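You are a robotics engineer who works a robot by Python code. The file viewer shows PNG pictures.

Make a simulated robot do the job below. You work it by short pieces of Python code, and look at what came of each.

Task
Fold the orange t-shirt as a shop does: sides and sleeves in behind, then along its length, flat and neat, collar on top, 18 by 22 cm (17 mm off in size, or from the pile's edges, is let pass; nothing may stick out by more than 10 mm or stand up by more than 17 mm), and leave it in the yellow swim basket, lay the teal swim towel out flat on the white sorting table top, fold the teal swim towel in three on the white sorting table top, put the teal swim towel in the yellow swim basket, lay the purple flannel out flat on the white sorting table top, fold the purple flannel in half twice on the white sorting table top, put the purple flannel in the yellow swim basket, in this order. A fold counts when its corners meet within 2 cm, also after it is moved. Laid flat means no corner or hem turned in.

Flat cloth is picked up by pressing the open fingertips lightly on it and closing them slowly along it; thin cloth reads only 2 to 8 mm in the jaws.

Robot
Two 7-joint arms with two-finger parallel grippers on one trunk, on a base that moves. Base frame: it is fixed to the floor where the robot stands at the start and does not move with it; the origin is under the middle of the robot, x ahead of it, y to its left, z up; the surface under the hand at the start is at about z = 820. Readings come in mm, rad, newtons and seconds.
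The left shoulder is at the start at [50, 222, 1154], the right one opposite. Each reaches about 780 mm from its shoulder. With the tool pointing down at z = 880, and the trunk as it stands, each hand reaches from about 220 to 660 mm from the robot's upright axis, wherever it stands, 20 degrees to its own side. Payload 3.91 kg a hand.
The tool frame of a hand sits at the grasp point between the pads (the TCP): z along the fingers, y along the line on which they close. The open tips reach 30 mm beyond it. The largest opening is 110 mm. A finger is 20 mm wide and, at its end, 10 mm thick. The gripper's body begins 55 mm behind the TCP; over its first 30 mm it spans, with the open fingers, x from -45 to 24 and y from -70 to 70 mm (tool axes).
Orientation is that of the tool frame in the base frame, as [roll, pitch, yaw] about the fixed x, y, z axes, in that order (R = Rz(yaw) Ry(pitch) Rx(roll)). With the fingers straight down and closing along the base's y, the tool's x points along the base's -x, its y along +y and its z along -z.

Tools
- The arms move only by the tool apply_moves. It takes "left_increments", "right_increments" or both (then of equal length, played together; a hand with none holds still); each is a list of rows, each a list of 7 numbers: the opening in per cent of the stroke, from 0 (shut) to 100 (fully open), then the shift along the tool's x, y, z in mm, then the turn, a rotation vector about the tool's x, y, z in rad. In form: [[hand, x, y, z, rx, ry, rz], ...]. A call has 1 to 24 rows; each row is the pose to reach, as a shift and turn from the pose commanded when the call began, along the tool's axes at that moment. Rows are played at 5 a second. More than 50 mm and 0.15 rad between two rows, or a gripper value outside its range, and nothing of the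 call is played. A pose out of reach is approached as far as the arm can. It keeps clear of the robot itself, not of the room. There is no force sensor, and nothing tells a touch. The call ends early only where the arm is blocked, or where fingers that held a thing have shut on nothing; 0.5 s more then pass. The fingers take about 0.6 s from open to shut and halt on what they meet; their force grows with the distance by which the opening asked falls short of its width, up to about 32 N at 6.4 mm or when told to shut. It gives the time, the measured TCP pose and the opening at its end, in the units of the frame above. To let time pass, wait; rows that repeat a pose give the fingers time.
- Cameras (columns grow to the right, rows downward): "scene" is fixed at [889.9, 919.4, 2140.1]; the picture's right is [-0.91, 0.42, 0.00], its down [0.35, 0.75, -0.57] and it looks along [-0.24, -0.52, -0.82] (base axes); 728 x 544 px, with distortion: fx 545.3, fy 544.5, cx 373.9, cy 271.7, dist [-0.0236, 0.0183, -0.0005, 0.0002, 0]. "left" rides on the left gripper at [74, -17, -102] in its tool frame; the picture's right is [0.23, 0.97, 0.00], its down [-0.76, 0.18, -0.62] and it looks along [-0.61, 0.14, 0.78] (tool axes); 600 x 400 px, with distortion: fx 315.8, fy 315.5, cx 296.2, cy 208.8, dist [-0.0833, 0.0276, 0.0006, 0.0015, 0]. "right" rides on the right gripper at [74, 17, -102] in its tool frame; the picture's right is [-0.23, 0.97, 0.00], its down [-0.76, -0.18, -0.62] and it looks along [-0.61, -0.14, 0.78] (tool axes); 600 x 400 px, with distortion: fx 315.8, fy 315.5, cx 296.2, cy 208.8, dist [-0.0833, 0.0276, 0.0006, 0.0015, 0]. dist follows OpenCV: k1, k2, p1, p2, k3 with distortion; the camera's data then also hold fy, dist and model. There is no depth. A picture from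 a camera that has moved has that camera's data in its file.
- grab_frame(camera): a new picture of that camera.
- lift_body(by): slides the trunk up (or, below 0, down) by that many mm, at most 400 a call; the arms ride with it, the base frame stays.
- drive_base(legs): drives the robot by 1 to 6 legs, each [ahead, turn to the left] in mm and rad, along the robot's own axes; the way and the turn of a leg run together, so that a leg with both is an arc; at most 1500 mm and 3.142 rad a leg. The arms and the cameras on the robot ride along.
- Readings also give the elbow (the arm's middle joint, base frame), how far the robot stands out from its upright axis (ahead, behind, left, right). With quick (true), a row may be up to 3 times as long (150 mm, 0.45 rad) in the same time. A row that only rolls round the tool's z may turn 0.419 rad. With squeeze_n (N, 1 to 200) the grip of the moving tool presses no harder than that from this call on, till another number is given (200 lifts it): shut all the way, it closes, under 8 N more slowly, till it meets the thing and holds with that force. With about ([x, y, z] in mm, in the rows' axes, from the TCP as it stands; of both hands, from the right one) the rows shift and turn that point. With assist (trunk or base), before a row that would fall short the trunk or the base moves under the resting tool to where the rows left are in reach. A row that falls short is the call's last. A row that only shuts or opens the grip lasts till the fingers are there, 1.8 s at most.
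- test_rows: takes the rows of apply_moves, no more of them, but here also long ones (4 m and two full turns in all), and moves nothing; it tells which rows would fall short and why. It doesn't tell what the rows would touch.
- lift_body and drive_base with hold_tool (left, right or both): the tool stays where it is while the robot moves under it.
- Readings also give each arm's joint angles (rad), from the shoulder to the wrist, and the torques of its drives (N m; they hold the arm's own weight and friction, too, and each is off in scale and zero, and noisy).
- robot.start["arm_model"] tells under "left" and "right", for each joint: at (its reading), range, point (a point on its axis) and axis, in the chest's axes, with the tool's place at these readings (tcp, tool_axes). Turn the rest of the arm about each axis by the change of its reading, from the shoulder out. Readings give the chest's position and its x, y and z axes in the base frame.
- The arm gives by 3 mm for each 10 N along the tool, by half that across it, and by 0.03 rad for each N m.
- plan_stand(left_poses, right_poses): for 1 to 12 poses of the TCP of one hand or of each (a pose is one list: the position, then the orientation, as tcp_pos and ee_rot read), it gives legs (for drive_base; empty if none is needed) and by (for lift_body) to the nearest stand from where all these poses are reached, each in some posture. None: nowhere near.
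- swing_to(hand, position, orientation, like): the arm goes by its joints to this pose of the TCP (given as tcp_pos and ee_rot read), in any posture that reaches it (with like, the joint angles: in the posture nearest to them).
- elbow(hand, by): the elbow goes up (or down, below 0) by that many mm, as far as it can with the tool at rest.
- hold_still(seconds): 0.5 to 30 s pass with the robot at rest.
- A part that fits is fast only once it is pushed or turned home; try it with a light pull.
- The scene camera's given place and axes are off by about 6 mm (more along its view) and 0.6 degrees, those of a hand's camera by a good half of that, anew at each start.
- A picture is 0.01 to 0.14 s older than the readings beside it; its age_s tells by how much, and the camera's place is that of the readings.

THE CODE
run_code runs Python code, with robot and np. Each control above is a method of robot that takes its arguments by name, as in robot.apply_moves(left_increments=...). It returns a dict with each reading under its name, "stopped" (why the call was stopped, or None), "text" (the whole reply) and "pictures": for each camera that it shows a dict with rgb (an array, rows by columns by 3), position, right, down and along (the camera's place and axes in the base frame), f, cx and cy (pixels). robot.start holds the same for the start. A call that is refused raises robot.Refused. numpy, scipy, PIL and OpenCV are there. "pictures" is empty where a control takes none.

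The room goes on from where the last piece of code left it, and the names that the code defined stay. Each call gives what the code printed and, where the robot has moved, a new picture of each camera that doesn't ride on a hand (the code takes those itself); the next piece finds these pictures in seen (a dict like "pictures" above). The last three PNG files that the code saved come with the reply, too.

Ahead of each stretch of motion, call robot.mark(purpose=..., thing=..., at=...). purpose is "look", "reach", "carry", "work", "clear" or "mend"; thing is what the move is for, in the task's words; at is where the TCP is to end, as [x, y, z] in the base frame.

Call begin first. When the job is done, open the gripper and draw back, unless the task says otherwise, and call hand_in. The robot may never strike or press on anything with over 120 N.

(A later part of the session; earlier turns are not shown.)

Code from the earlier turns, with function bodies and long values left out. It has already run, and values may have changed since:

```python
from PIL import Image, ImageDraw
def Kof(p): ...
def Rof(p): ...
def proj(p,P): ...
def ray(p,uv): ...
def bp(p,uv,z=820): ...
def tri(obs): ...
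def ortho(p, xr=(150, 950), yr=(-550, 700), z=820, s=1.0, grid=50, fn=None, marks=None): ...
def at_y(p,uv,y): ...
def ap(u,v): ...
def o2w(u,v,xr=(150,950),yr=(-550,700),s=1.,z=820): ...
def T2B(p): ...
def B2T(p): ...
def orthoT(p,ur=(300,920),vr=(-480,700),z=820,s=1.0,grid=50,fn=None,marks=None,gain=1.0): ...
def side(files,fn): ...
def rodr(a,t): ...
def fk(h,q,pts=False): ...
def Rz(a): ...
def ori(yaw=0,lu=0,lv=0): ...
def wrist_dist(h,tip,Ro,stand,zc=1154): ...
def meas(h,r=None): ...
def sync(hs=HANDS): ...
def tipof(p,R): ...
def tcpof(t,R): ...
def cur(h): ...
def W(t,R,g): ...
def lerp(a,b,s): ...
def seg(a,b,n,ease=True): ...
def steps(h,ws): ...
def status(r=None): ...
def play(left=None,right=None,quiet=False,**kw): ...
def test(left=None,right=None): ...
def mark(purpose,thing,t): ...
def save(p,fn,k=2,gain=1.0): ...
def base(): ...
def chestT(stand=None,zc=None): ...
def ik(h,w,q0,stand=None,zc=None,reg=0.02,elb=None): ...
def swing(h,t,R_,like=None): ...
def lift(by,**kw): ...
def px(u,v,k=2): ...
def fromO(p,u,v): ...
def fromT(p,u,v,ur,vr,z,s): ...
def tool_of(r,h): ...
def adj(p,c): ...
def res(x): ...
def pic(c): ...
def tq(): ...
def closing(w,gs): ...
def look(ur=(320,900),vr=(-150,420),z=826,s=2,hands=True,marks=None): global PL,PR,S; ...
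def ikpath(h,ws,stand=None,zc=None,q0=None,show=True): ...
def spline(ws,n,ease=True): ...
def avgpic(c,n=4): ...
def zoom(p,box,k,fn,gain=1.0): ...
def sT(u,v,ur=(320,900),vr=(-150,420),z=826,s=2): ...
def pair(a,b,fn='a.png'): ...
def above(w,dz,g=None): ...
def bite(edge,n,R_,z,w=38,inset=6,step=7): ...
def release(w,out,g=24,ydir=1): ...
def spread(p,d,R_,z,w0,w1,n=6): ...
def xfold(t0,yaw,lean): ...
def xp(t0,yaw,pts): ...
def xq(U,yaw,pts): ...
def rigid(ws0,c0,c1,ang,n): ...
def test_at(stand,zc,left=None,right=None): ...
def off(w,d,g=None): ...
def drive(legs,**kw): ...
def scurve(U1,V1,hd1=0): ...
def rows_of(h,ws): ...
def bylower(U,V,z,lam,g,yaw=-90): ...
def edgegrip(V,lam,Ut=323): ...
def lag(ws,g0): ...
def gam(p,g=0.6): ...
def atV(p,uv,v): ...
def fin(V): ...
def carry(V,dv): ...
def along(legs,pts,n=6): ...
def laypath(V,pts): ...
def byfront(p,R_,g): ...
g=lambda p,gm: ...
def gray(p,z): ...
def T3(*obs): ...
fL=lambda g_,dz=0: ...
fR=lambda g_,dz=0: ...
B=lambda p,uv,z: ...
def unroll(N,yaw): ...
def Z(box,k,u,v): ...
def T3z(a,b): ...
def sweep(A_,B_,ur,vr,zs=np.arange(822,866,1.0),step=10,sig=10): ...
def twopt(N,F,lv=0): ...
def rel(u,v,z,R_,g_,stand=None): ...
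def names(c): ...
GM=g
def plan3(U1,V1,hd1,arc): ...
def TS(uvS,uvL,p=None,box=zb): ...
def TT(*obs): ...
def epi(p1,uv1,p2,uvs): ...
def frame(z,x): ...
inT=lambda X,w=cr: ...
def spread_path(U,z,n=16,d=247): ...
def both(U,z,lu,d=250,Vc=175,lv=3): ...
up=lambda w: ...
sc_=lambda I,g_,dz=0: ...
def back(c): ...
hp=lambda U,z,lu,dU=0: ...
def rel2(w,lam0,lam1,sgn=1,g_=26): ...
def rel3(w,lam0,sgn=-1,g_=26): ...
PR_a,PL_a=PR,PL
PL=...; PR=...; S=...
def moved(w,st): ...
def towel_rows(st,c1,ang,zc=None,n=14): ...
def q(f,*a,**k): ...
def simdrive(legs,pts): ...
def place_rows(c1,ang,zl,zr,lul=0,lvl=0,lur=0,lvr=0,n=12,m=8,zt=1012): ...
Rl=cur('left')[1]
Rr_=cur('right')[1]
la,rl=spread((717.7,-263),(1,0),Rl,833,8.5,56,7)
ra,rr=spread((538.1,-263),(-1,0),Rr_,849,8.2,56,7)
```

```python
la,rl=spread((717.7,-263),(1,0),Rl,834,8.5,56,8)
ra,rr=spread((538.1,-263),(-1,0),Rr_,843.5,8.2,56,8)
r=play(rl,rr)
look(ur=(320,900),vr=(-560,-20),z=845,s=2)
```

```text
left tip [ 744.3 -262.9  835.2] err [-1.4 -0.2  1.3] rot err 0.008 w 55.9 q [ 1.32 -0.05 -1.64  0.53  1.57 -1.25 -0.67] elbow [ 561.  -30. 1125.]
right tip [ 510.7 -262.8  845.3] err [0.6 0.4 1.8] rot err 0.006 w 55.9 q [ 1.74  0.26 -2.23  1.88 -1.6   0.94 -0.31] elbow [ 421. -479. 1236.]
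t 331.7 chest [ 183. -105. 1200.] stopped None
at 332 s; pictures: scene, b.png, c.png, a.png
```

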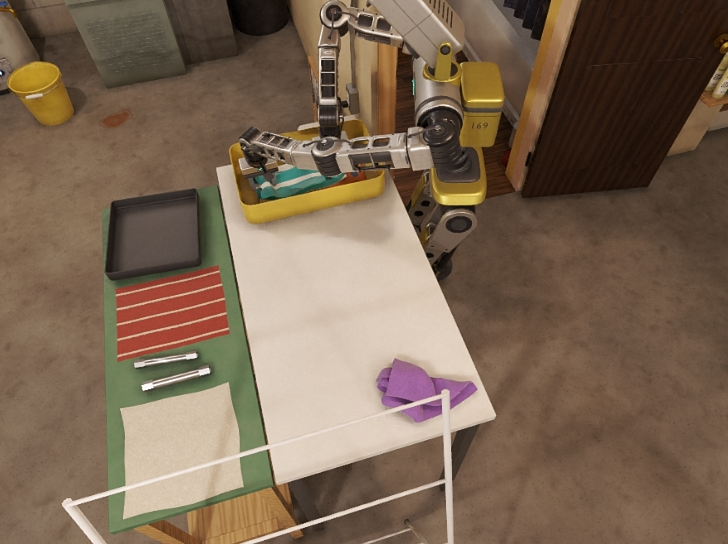

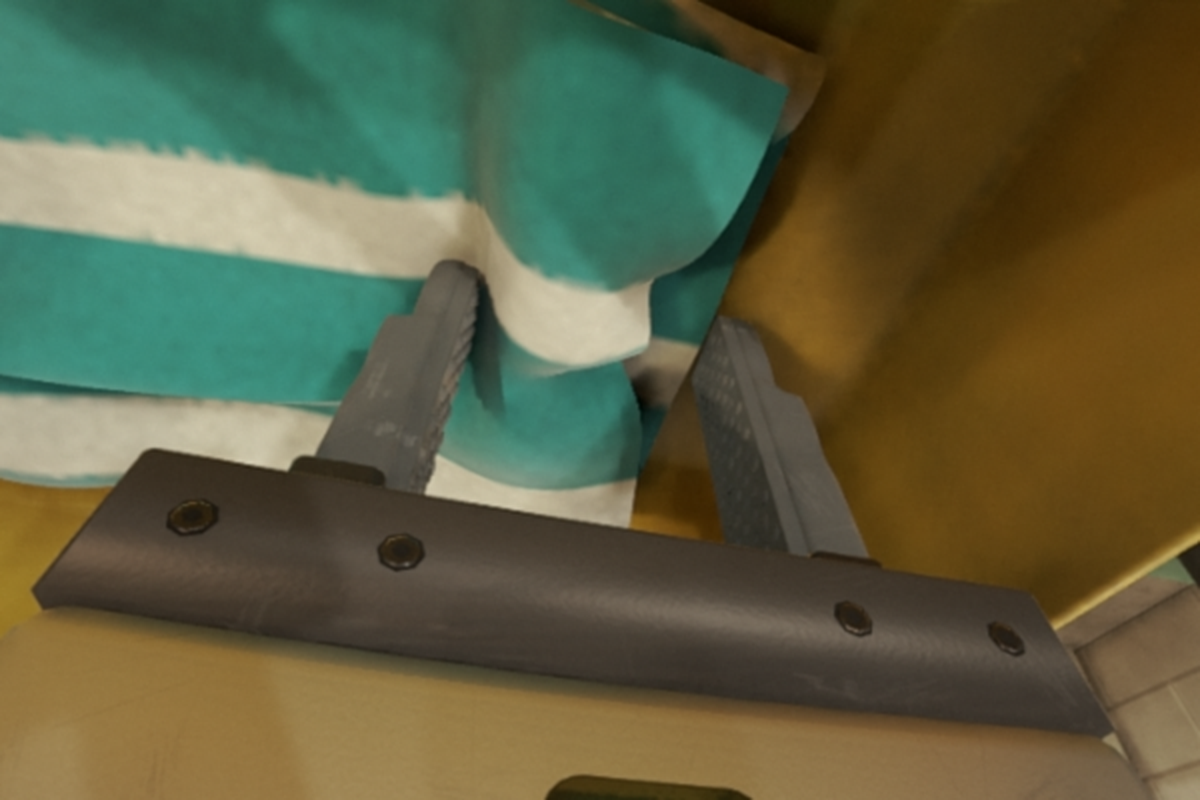

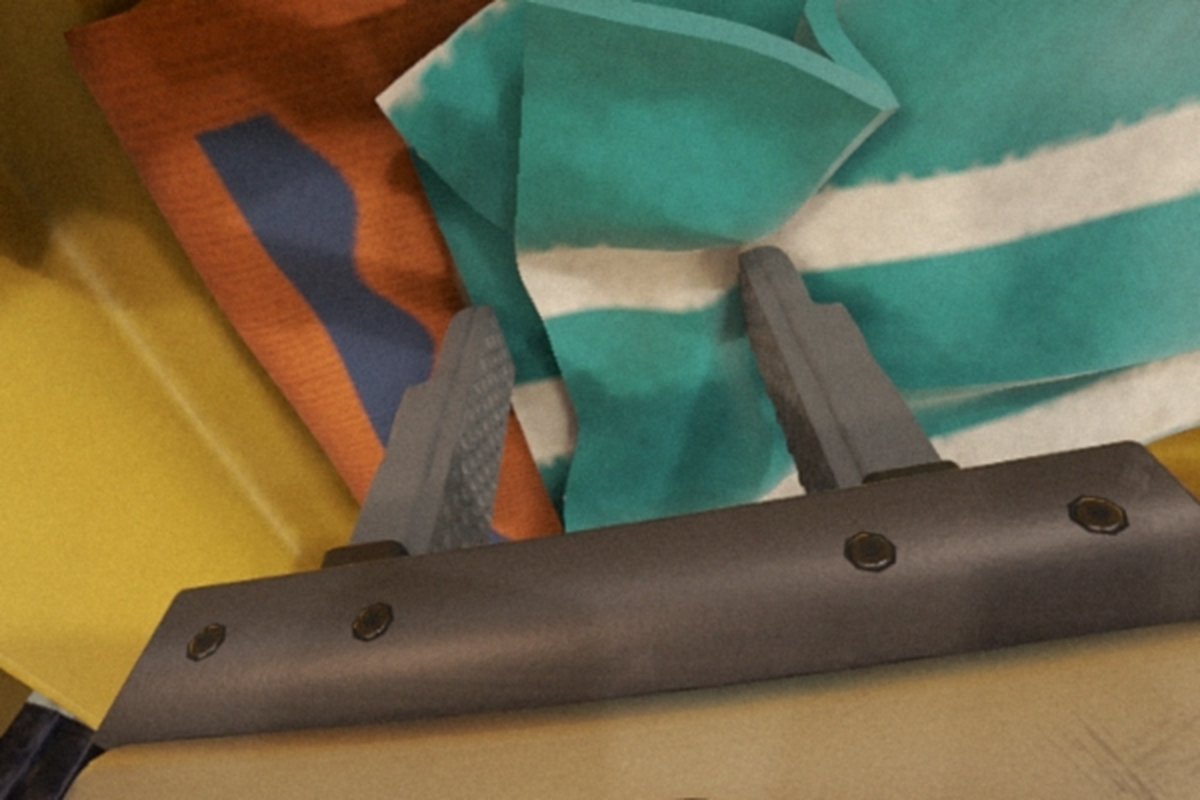

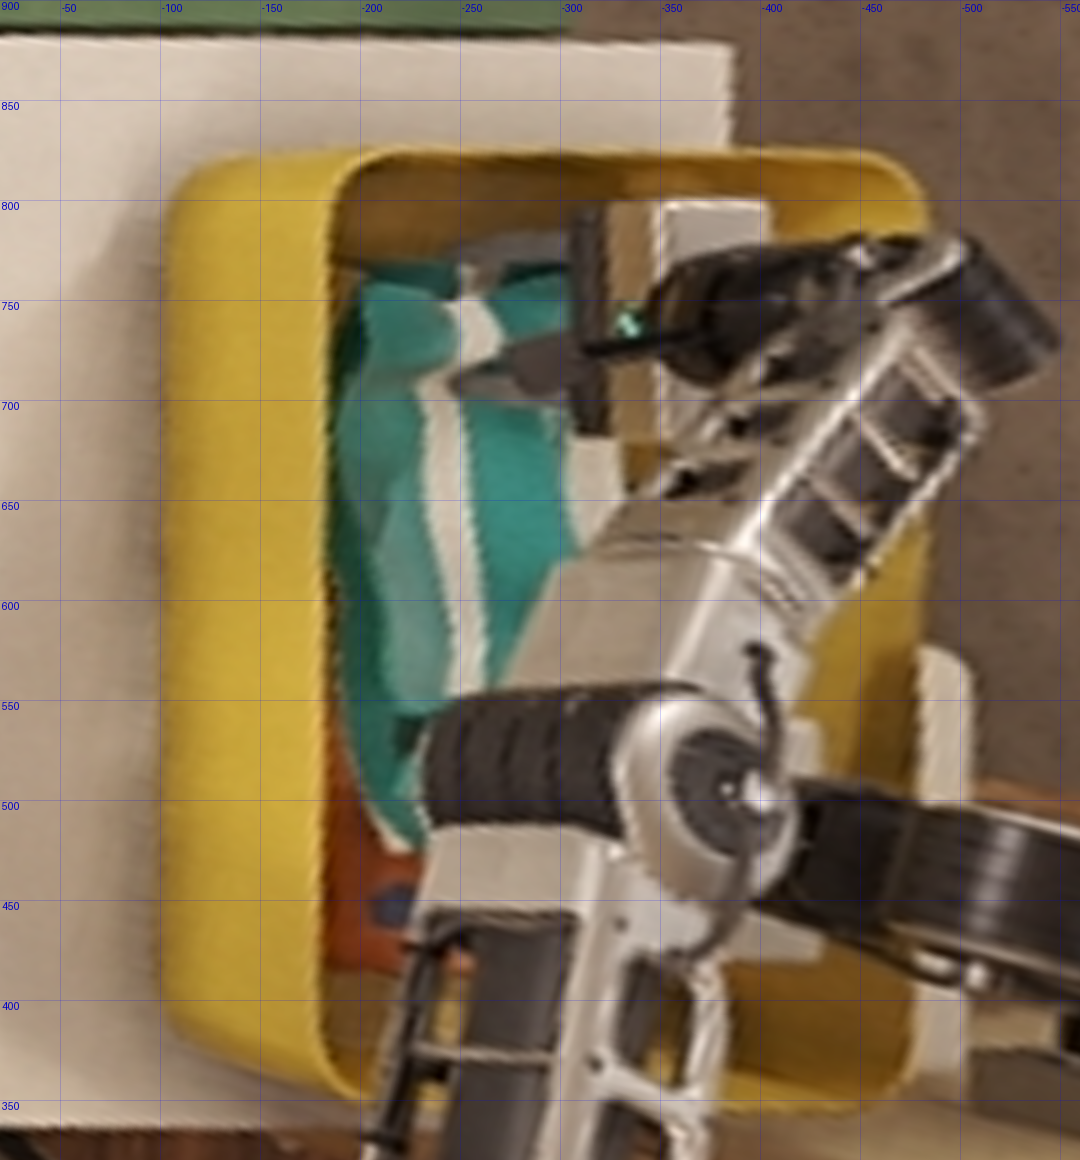

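```python
mark('clear','teal swim towel',(700,-235,975))
a=cur('left'); b=cur('right')
Lu=spline([a,above(a,25),W([730,-245,930],a[1],56),W([715,-225,975],a[1],56)],7)
Ru=spline([b,above(b,25),W([512,-250,920],b[1],50),W([520,-232,950],b[1],40)],7)
r=play(Lu,Ru)
look(ur=(320,900),vr=(-560,-20),z=845,s=2)
```

```text
left tip [ 714.9 -225.1  975. ] err [-0.1 -0.1 -0. ] rot err 0.004 w 55.9 q [ 1.58  0.27 -1.62  1.18  1.64 -1.43 -0.35] elbow [ 596.   61. 1204.]
right tip [ 519.8 -231.9  950.3] err [-0.2  0.1  0.3] rot err 0.004 w 40.3 q [ 1.92  0.24 -2.05  1.91 -1.35  1.1  -0.36] elbow [ 412. -468. 1297.]
t 333.6 chest [ 184. -105. 1203.] stopped None
at 334 s; pictures: scene, b.png, c.png, a.png
```

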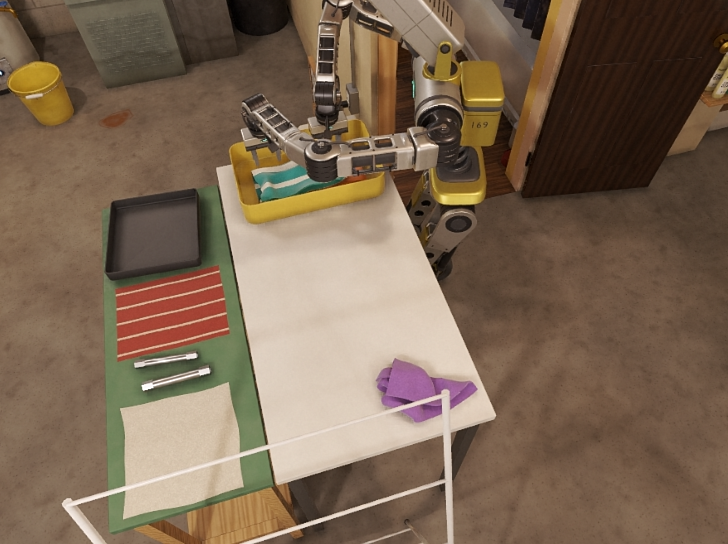

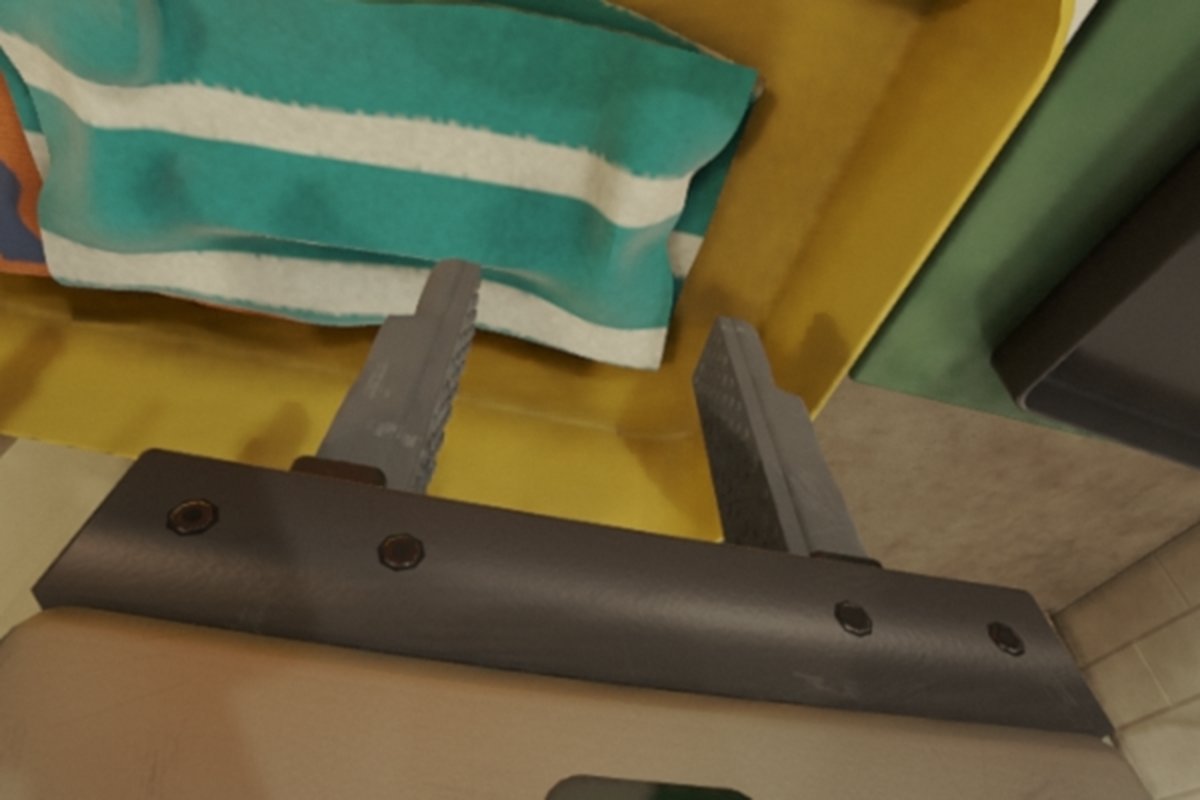

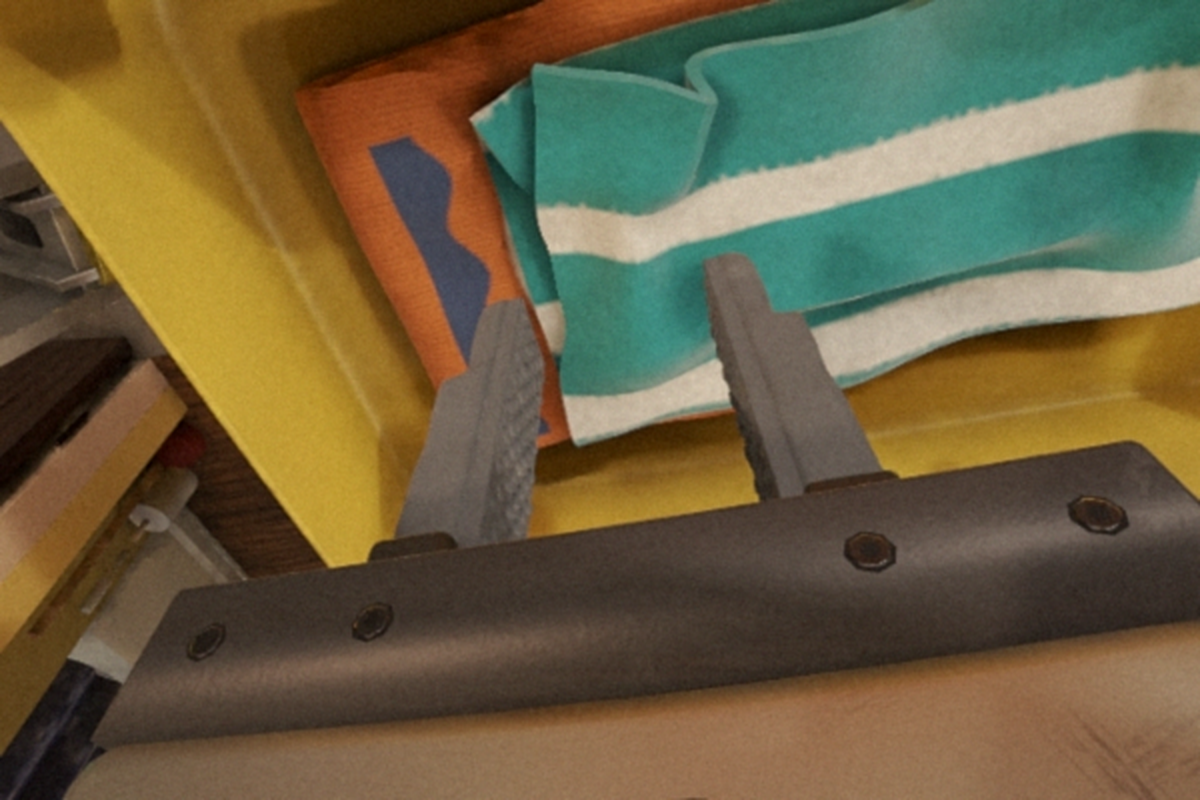

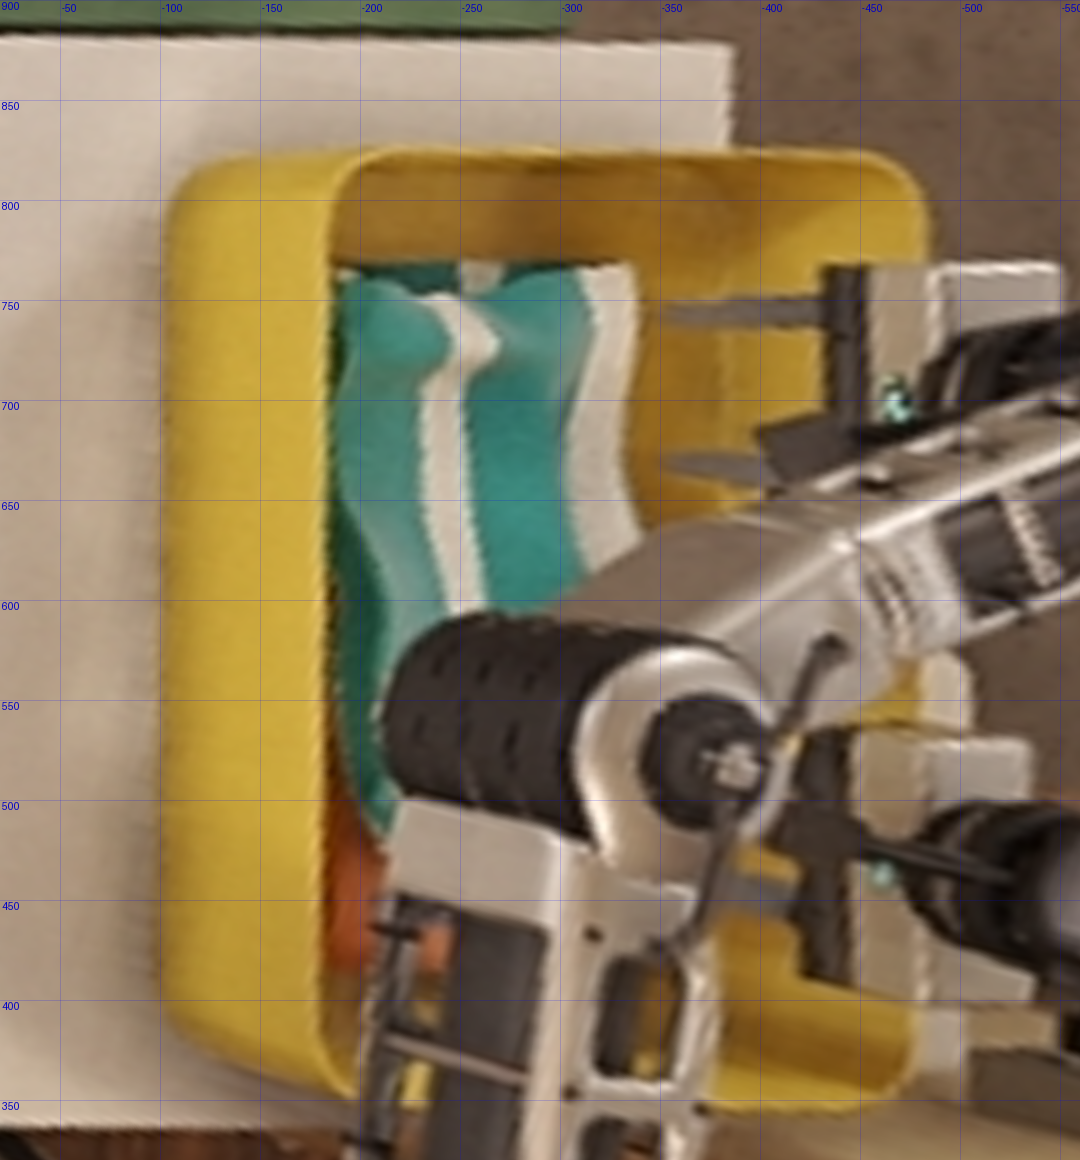

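```python
PLa,PRa,Sa=PL,PR,S
orthoT(PL,ur=(440,830),vr=(-410,-120),z=838,s=3,fn='a.png')
orthoT(PR,ur=(400,790),vr=(-410,-120),z=848,s=3,fn='b.png')
zoom(GM(PR,0.8),(210,0,400,130),6,'c.png')
print(B(PR,(535,66),858),B(PR,(472,120),848),B(PR,(712,100),865),B(PR,(690,62),858))
```

```text
[ 505.6 -189.7  858. ] [ 478.6 -202.8  848. ] [ 558.6 -210.4  865. ] [ 553.9 -199.2  858. ]
at 334 s; pictures: a.png, b.png, c.png
```

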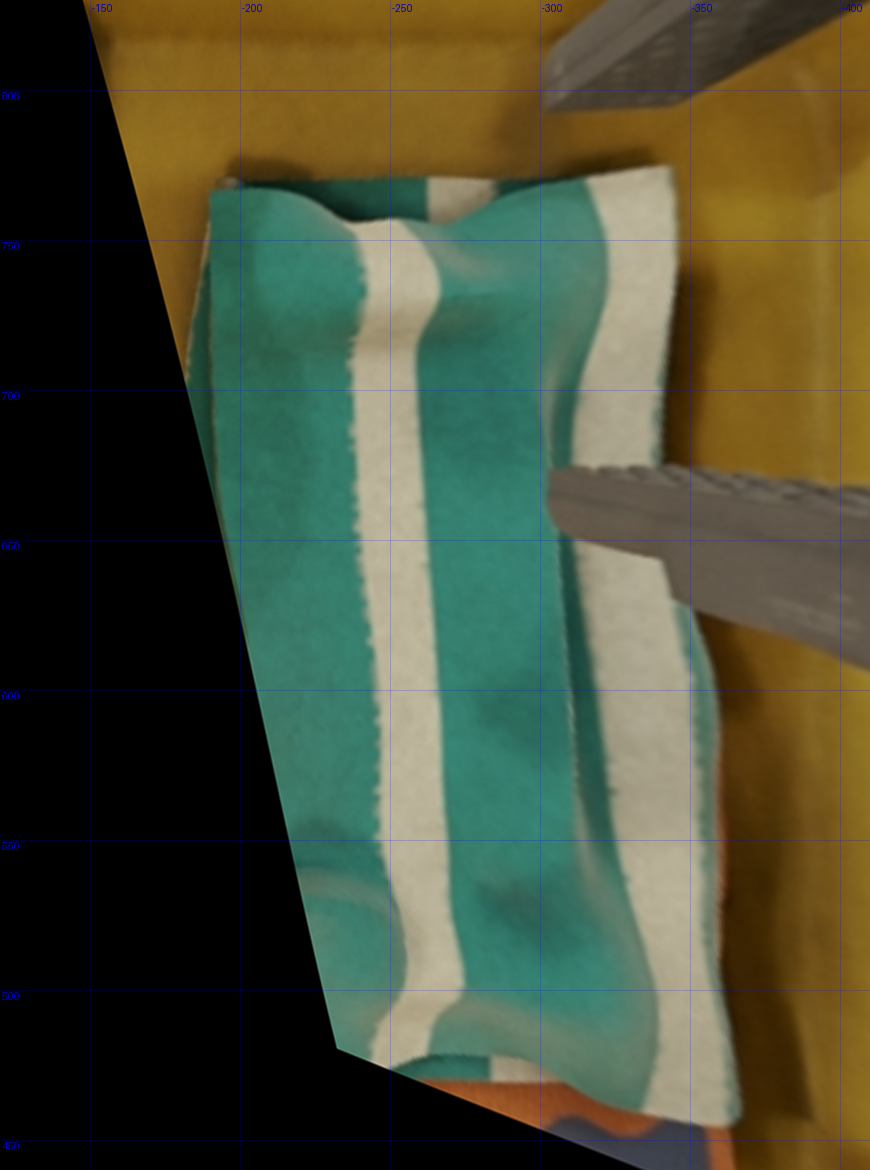

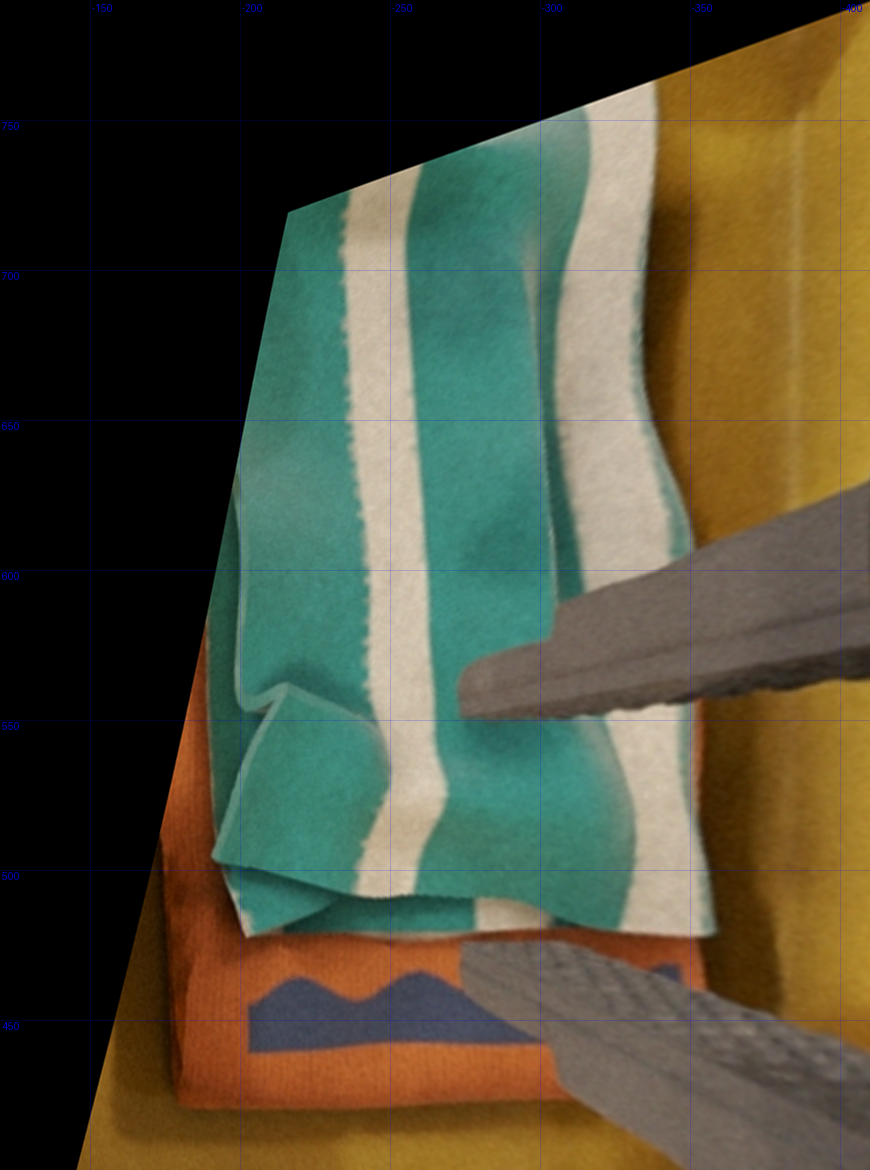

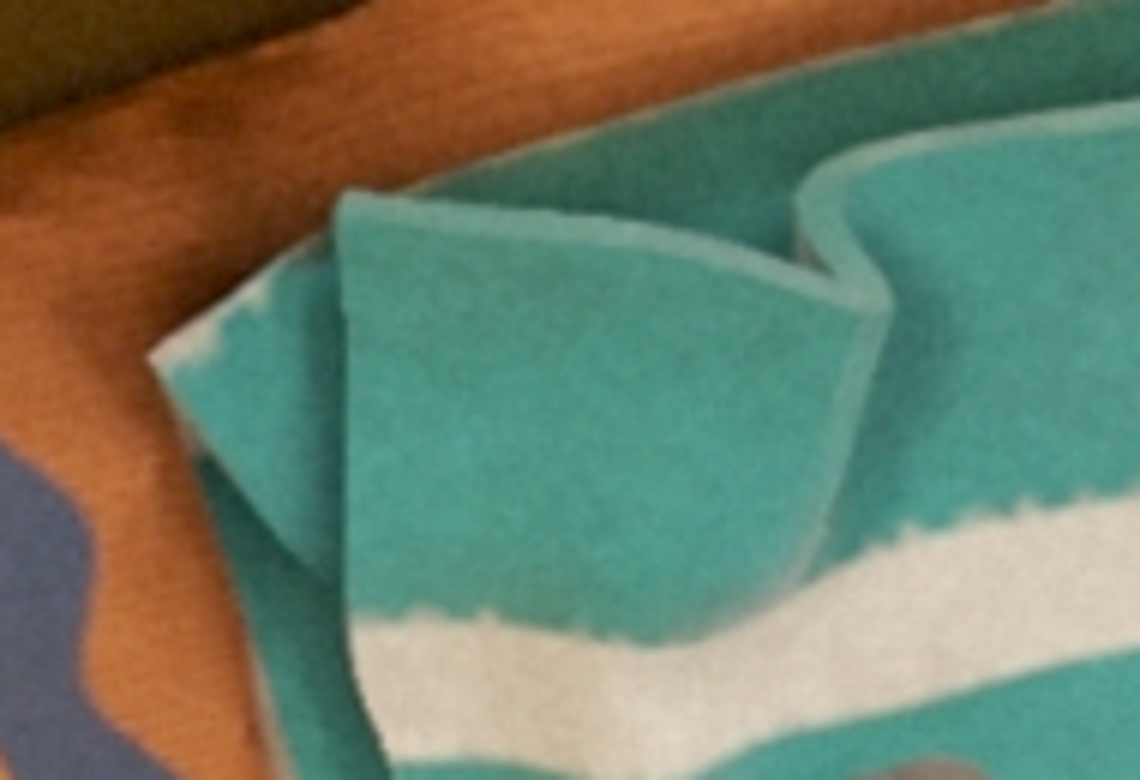

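```python
PLa=avgpic('left',8); PRa=avgpic('right',8); Sa=avgpic('scene',8)
zoom(GM(PLa,0.75),(0,0,400,200),3,'a.png')
zoom(GM(PRa,0.75),(220,0,600,240),3,'b.png')
zoom(GM(Sa,0.8),(225,135,345,215),9,'c.png')
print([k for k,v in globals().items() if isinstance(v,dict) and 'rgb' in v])
```

```text
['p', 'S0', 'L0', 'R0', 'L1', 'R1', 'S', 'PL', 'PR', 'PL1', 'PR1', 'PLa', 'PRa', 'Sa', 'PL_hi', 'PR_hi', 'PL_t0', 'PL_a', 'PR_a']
at 334 s; pictures: a.png, b.png, c.png
```

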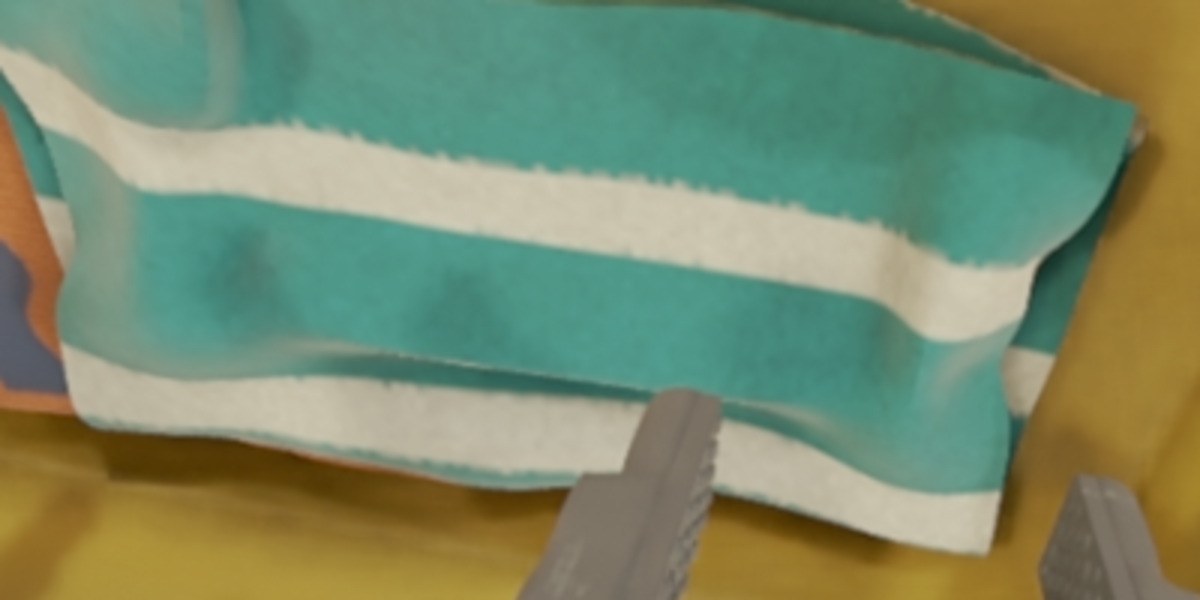

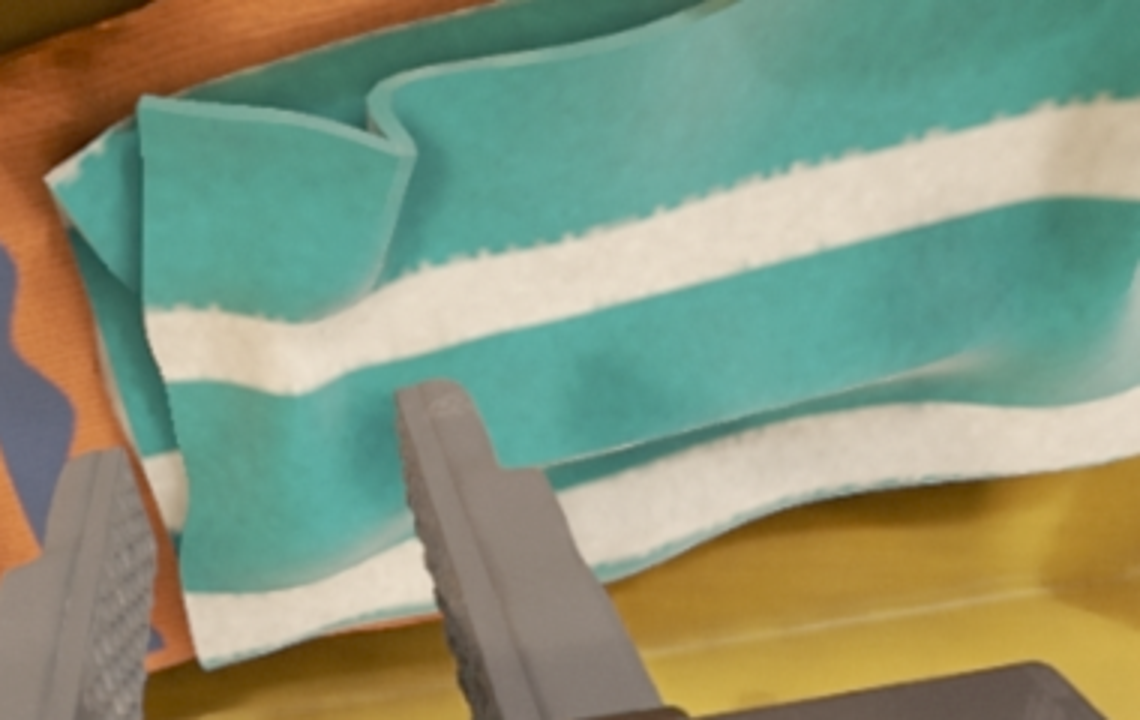

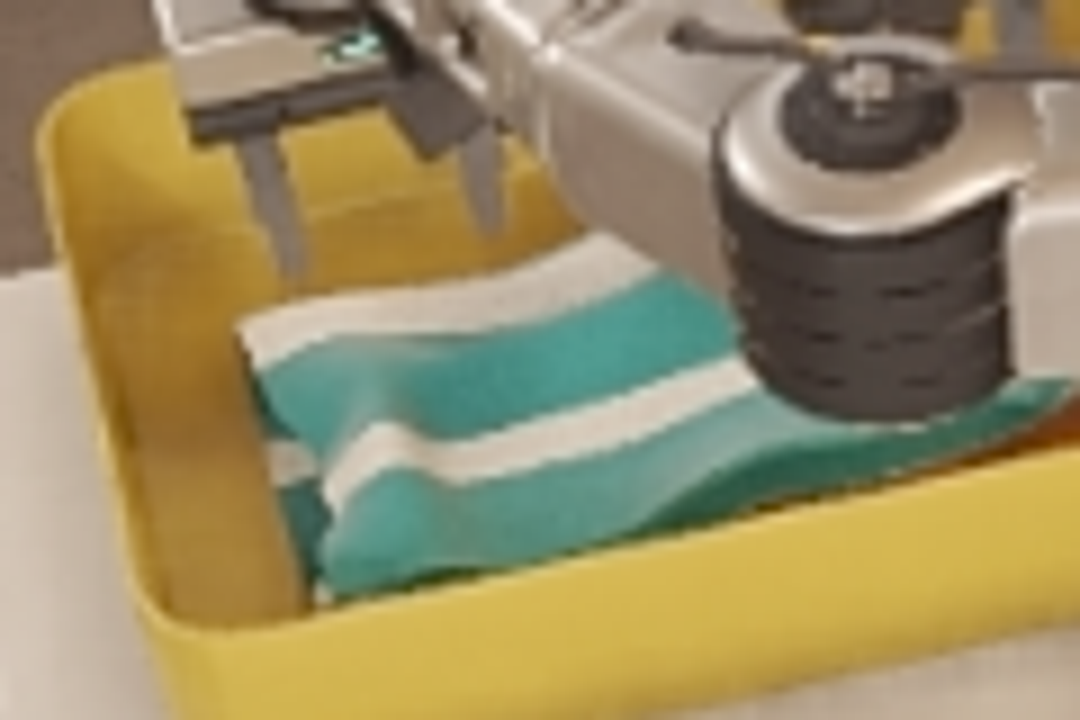

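```python
ims=[]
for k in ['PL_hi','PR_hi','PL_t0','PL_a','PR_a','S0']:
    im=Image.fromarray(globals()[k]['rgb']).resize((600,400)); ImageDraw.Draw(im).text((5,5),k,fill=(255,0,0)); ims.append(np.array(im))
Image.fromarray(np.vstack([np.hstack(ims[0:2]),np.hstack(ims[2:4]),np.hstack(ims[4:6])])).save('a.png')
import os; print(os.listdir('.'))
```

```text
['now.json', '.link', '.new', 'a.png', '.mark', 'c.png', 'sc.png', '.shown', 'o_s.png', 'printed.txt', 'o_r.png', 'left.png', 'pics', 'o_l.png', 'b.png', 'right.png']
at 334 s; pictures: a.png
```

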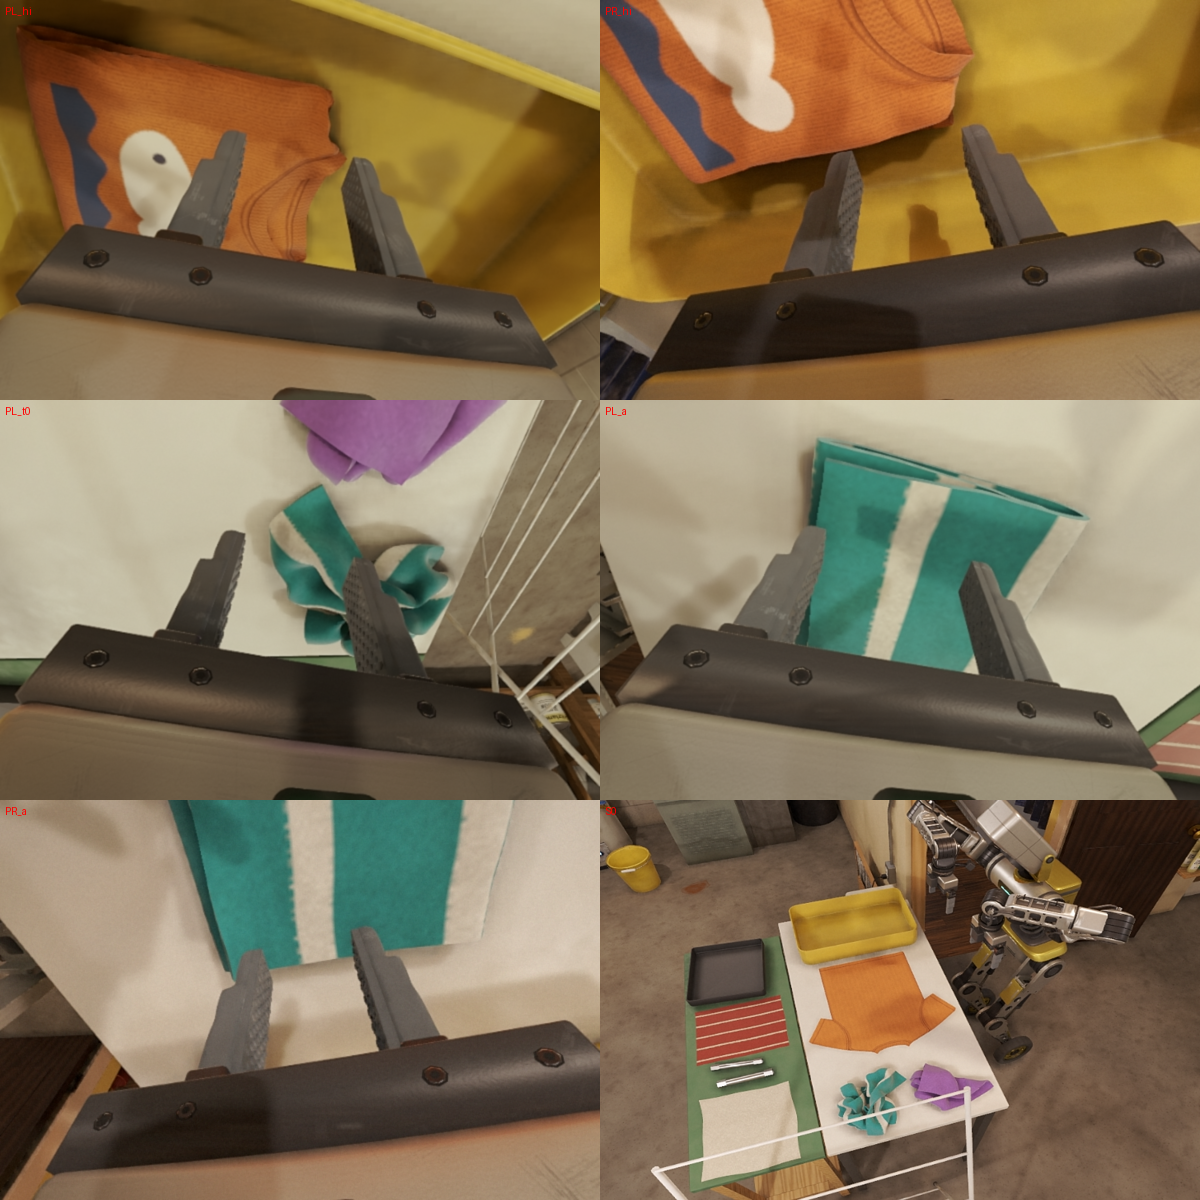

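```python
orthoT(PR_a,ur=(480,720),vr=(-60,180),z=831,s=3,grid=20,fn='a.png')
orthoT(PL_a,ur=(480,720),vr=(80,320),z=831,s=3,grid=20,fn='b.png')
zoom(GM(PL_a,0.8),(200,20,500,140),4,'c.png')
```

```text
at 334 s; pictures: a.png, b.png, c.png
```

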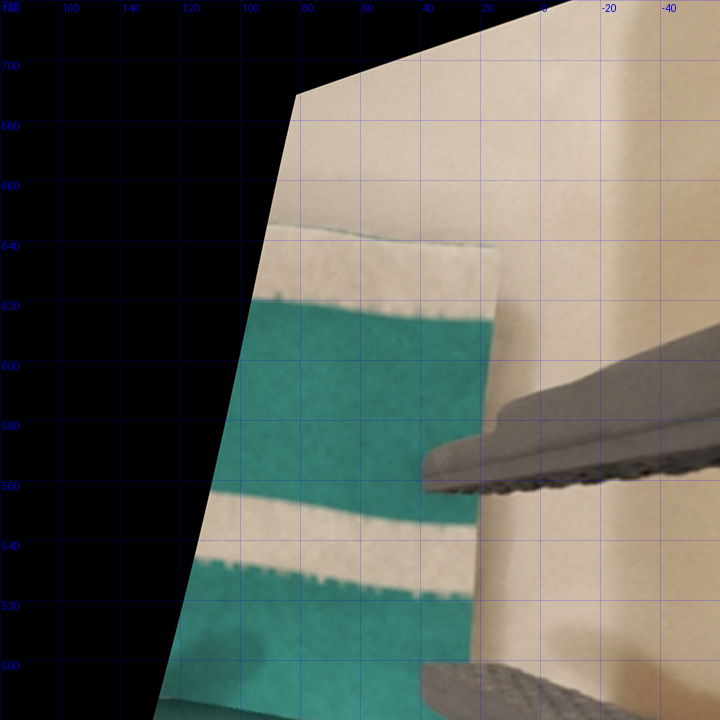

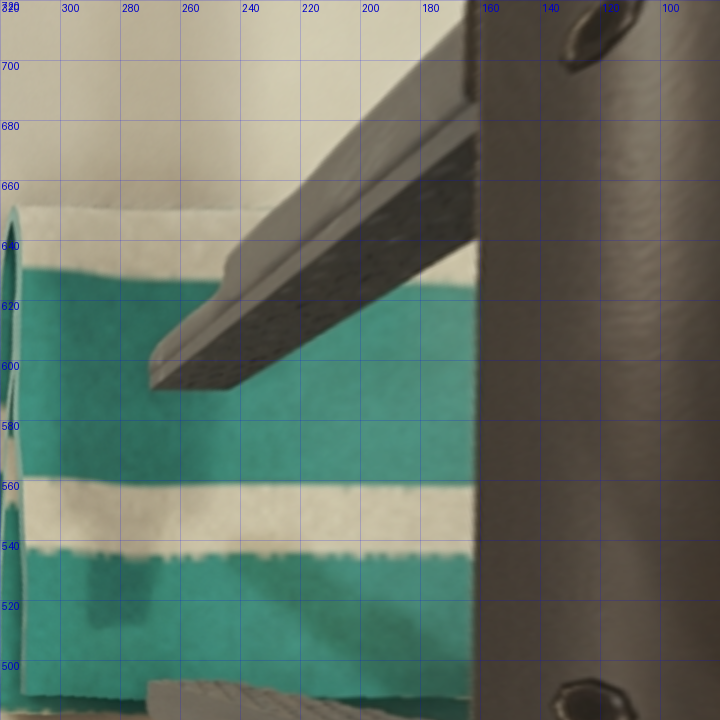

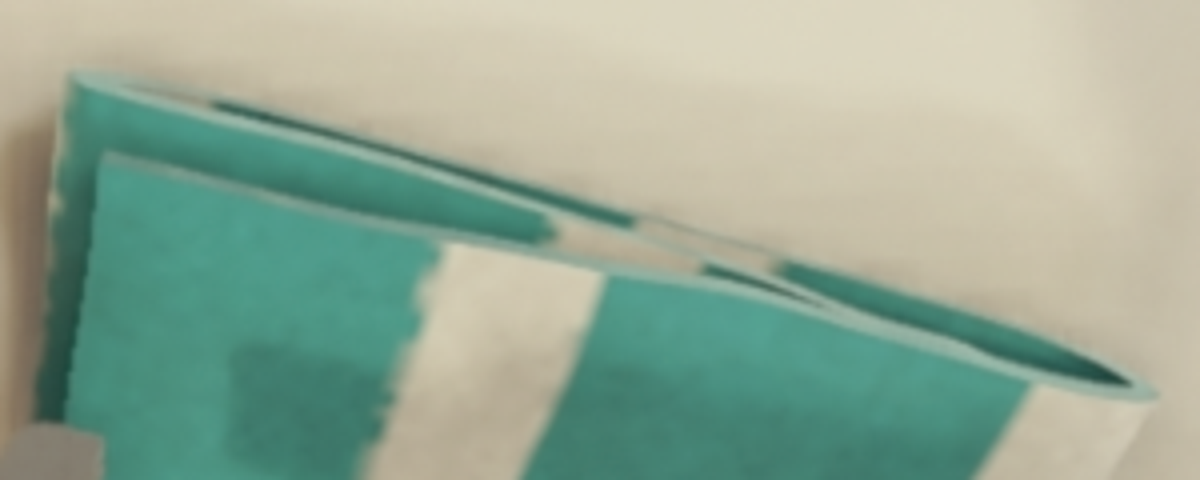

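```python
from scipy import ndimage as ndi
def hmap(p1,p2,ur,vr,zs,s=1.0,win=7,hpw=4):
    sc=[]
    for z in zs:
        a=orthoT(p1,ur,vr,z,s).astype(float).mean(2); b=orthoT(p2,ur,vr,z,s).astype(float).mean(2)
        va=(a>0)&(b>0)
        a=np.log(a+10); b=np.log(b+10)
        a=ndi.gaussian_filter(a,0.6)-ndi.gaussian_filter(a,(hpw,0)) if False else ndi.gaussian_filter(a,0.6)-ndi.gaussian_filter(a,(hpw,0.6))
        b=ndi.gaussian_filter(b,0.6)-ndi.gaussian_filter(b,(hpw,0.6))
        f=lambda x: ndi.gaussian_filter(x,(win,win*0.5))
        sc.append(np.where(va,f(a*b)/np.sqrt(f(a*a)*f(b*b)+1e-12),-1))
    sc=np.array(sc); return np.array(zs)[sc.argmax(0)],sc.max(0)
ur=(500,780); vr=(-370,-190)
H,C=hmap(PLa,PRa,ur,vr,np.arange(822,880,1.0))
for u in range(760,500,-15):
    print(u,' '.join(('%3d'%(H[ur[1]-u,vr[1]-v]-800) if C[ur[1]-u,vr[1]-v]>0.35 else '  .') for v in range(-200,-360,-8)))
print('   ',' '.join('%3d'%(-v) for v in range(-200,-360,-8)))
```

```text
760   .   .   .   .   .   .   .   .   .   .   .   .  22  22  22  25  27  30  32  60
745   .   .   .   .   .   .   .   .   .  40   .   .   .   .   .   .   .   .  62  63
730   .   .   .   .   .   .   .   .   .   .  51   .   .   .  41  43  47   .  31  29
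715   .   .   .   .   .   .   .   .  48   .   .   .  49  43  40  41  46  32   .  31
700   .   .   .  67  43  43  43  42  44  47  52  55  50  43  41  41  46  45  28   .
685   .   .   .  41  41  41  41  42  45  48  53  55   .   .  41   .   .   .   .   .
670   .   .   .  41  40  40  41  42  44  50  54   .   .   .   .  43   .  22   .   .
655   .   .  42  42  40  40  41  43  43  50  55  24  26  71  53  51   .   .   .   .
640   .   .  46  43  41  41  42  43  44  52  58   .   .   .   .  52  22  62  28   .
625   .   .   .  49  45  46  46  46  49  56  62  64  66  65  54   .  62  60  57   .
610   .   .  57  53  79  48  50  49  51  58  64  70  68  56  56  61  64  61  66   .
595   .   .  59  55  52  52  52  50  52  58  66   .  75   .   .  59   .  67  67   .
580   .   .   .  56  54  54  32  53  55  61  70   .   .  75   .   .   .  23  24  76
565   .   .   .  55  55  55  55  55   .   .   .  60   .   .   .   .  79  22  25  76
550   .   .   .  66  64  65  59  56  63  64  63  60  59   .   .   .  79  50  74  74
535   .   .   .   .  64  70  68  67  64  65  69   .   .  22  69   .   .   .   .   .
520   .   .   .   .  65  67   .  64  64   .  59  65   .  74  70  68  65  65  62   .
505   .   .   .   .  63  65   .  60   .   .   .   .  75  72  69  68  67  69  62  59
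    200 208 216 224 232 240 248 256 264 272 280 288 296 304 312 320 328 336 344 352
at 334 s; pictures: none, as the robot has not moved
```

```python
b=cur('right')
for tgt in [W([480,-295,895],ori(-10,-22),100),W([485,-295,893],ori(-15,-26),100),W([490,-300,893],ori(-20,-28),100)]:
    rows=spline([b,lerp(b,above(tgt,40),0.55),tgt],12)
    print(steps('right',rows)); _=ikpath('right',rows[3::4]); r=test(None,rows)
    cam=tgt[0]-tgt[1][:,2]*132+tgt[1][:,0]*74+tgt[1][:,1]*17; print('cam',cam.round())
```

```text
(np.float64(12.164078119166868), 0.15844025427425965)
   right [ 507. -252.  947.] [ 1.98  0.28 -2.1   2.07 -1.54  1.07 -0.61] 0.0 [ 402. -476. 1309.]
   right [ 491. -278.  930.] [ 2.02  0.34 -2.24  2.28 -1.9   0.98 -0.89] 0.0 [ 389. -493. 1315.]
   right [ 480. -295.  895.] [ 1.95  0.39 -2.41  2.37 -2.31  0.93 -1.05] 0.0 [ 386. -509. 1293.]
every row is in reach
cam [ 366. -265.  991.]
(np.float64(12.242459509163455), 0.1520426899017869)
   right [ 509. -253.  947.] [ 1.98  0.27 -2.11  2.08 -1.57  1.07 -0.55] 0.0 [ 403. -475. 1310.]
   right [ 494. -278.  928.] [ 2.01  0.33 -2.26  2.3  -2.    0.99 -0.75] 0.0 [ 391. -490. 1314.]
   right [ 485. -295.  893.] [ 1.92  0.38 -2.43  2.38 -2.44  0.97 -0.87] 0.0 [ 390. -508. 1286.]
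every row is in reach
cam [ 367. -259.  982.]
(np.float64(12.378617809503368), 0.144393191955726)
   right [ 510. -254.  946.] [ 1.99  0.28 -2.12  2.09 -1.58  1.06 -0.52] 0.0 [ 402. -476. 1311.]
   right [ 498. -282.  928.] [ 2.    0.34 -2.26  2.31 -2.04  1.   -0.67] 0.0 [ 389. -494. 1311.]
   right [ 490. -300.  893.] [ 1.91  0.41 -2.43  2.39 -2.5   0.99 -0.77] 0.0 [ 387. -514. 1281.]
every row is in reach
cam [ 372. -259.  980.]
at 334 s; pictures: scene
```

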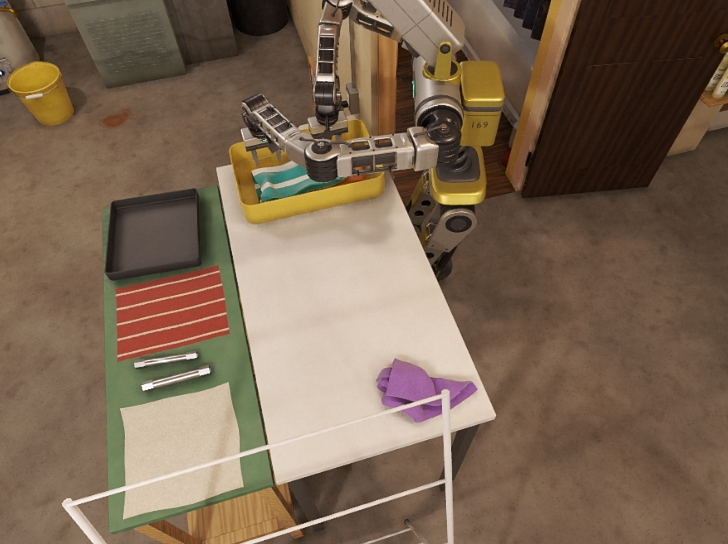

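```python
tgt=W([474,-300,882],ori(-15,-28),104)
rows=spline([b,lerp(b,above(tgt,45),0.55),tgt],14)
print(steps('right',rows)); r=test(None,rows)
if 'every row' in r['text']:
    mark('look','teal swim towel',tgt[0]); play(None,rows)
    PR=avgpic('right',6); save(GM(PR,0.8),'a.png')
```

```text
(np.float64(11.939115774307558), 0.13251733979369273)
every row is in reach
left tip [ 714.7 -225.1  974.9] err [-0.3 -0.1 -0.1] rot err 0.005 w 55.9 q [ 1.58  0.27 -1.61  1.18  1.64 -1.44 -0.35] elbow [ 596.   61. 1202.]
right tip [ 474.3 -299.9  882. ] err [0.3 0.1 0. ] rot err 0.003 w 104.3 q [ 1.75  0.53 -2.33  2.42 -2.55  1.13 -0.97] elbow [ 372. -543. 1233.]
t 337.0 chest [ 184. -105. 1200.] stopped None
at 337 s; pictures: scene, a.png
```

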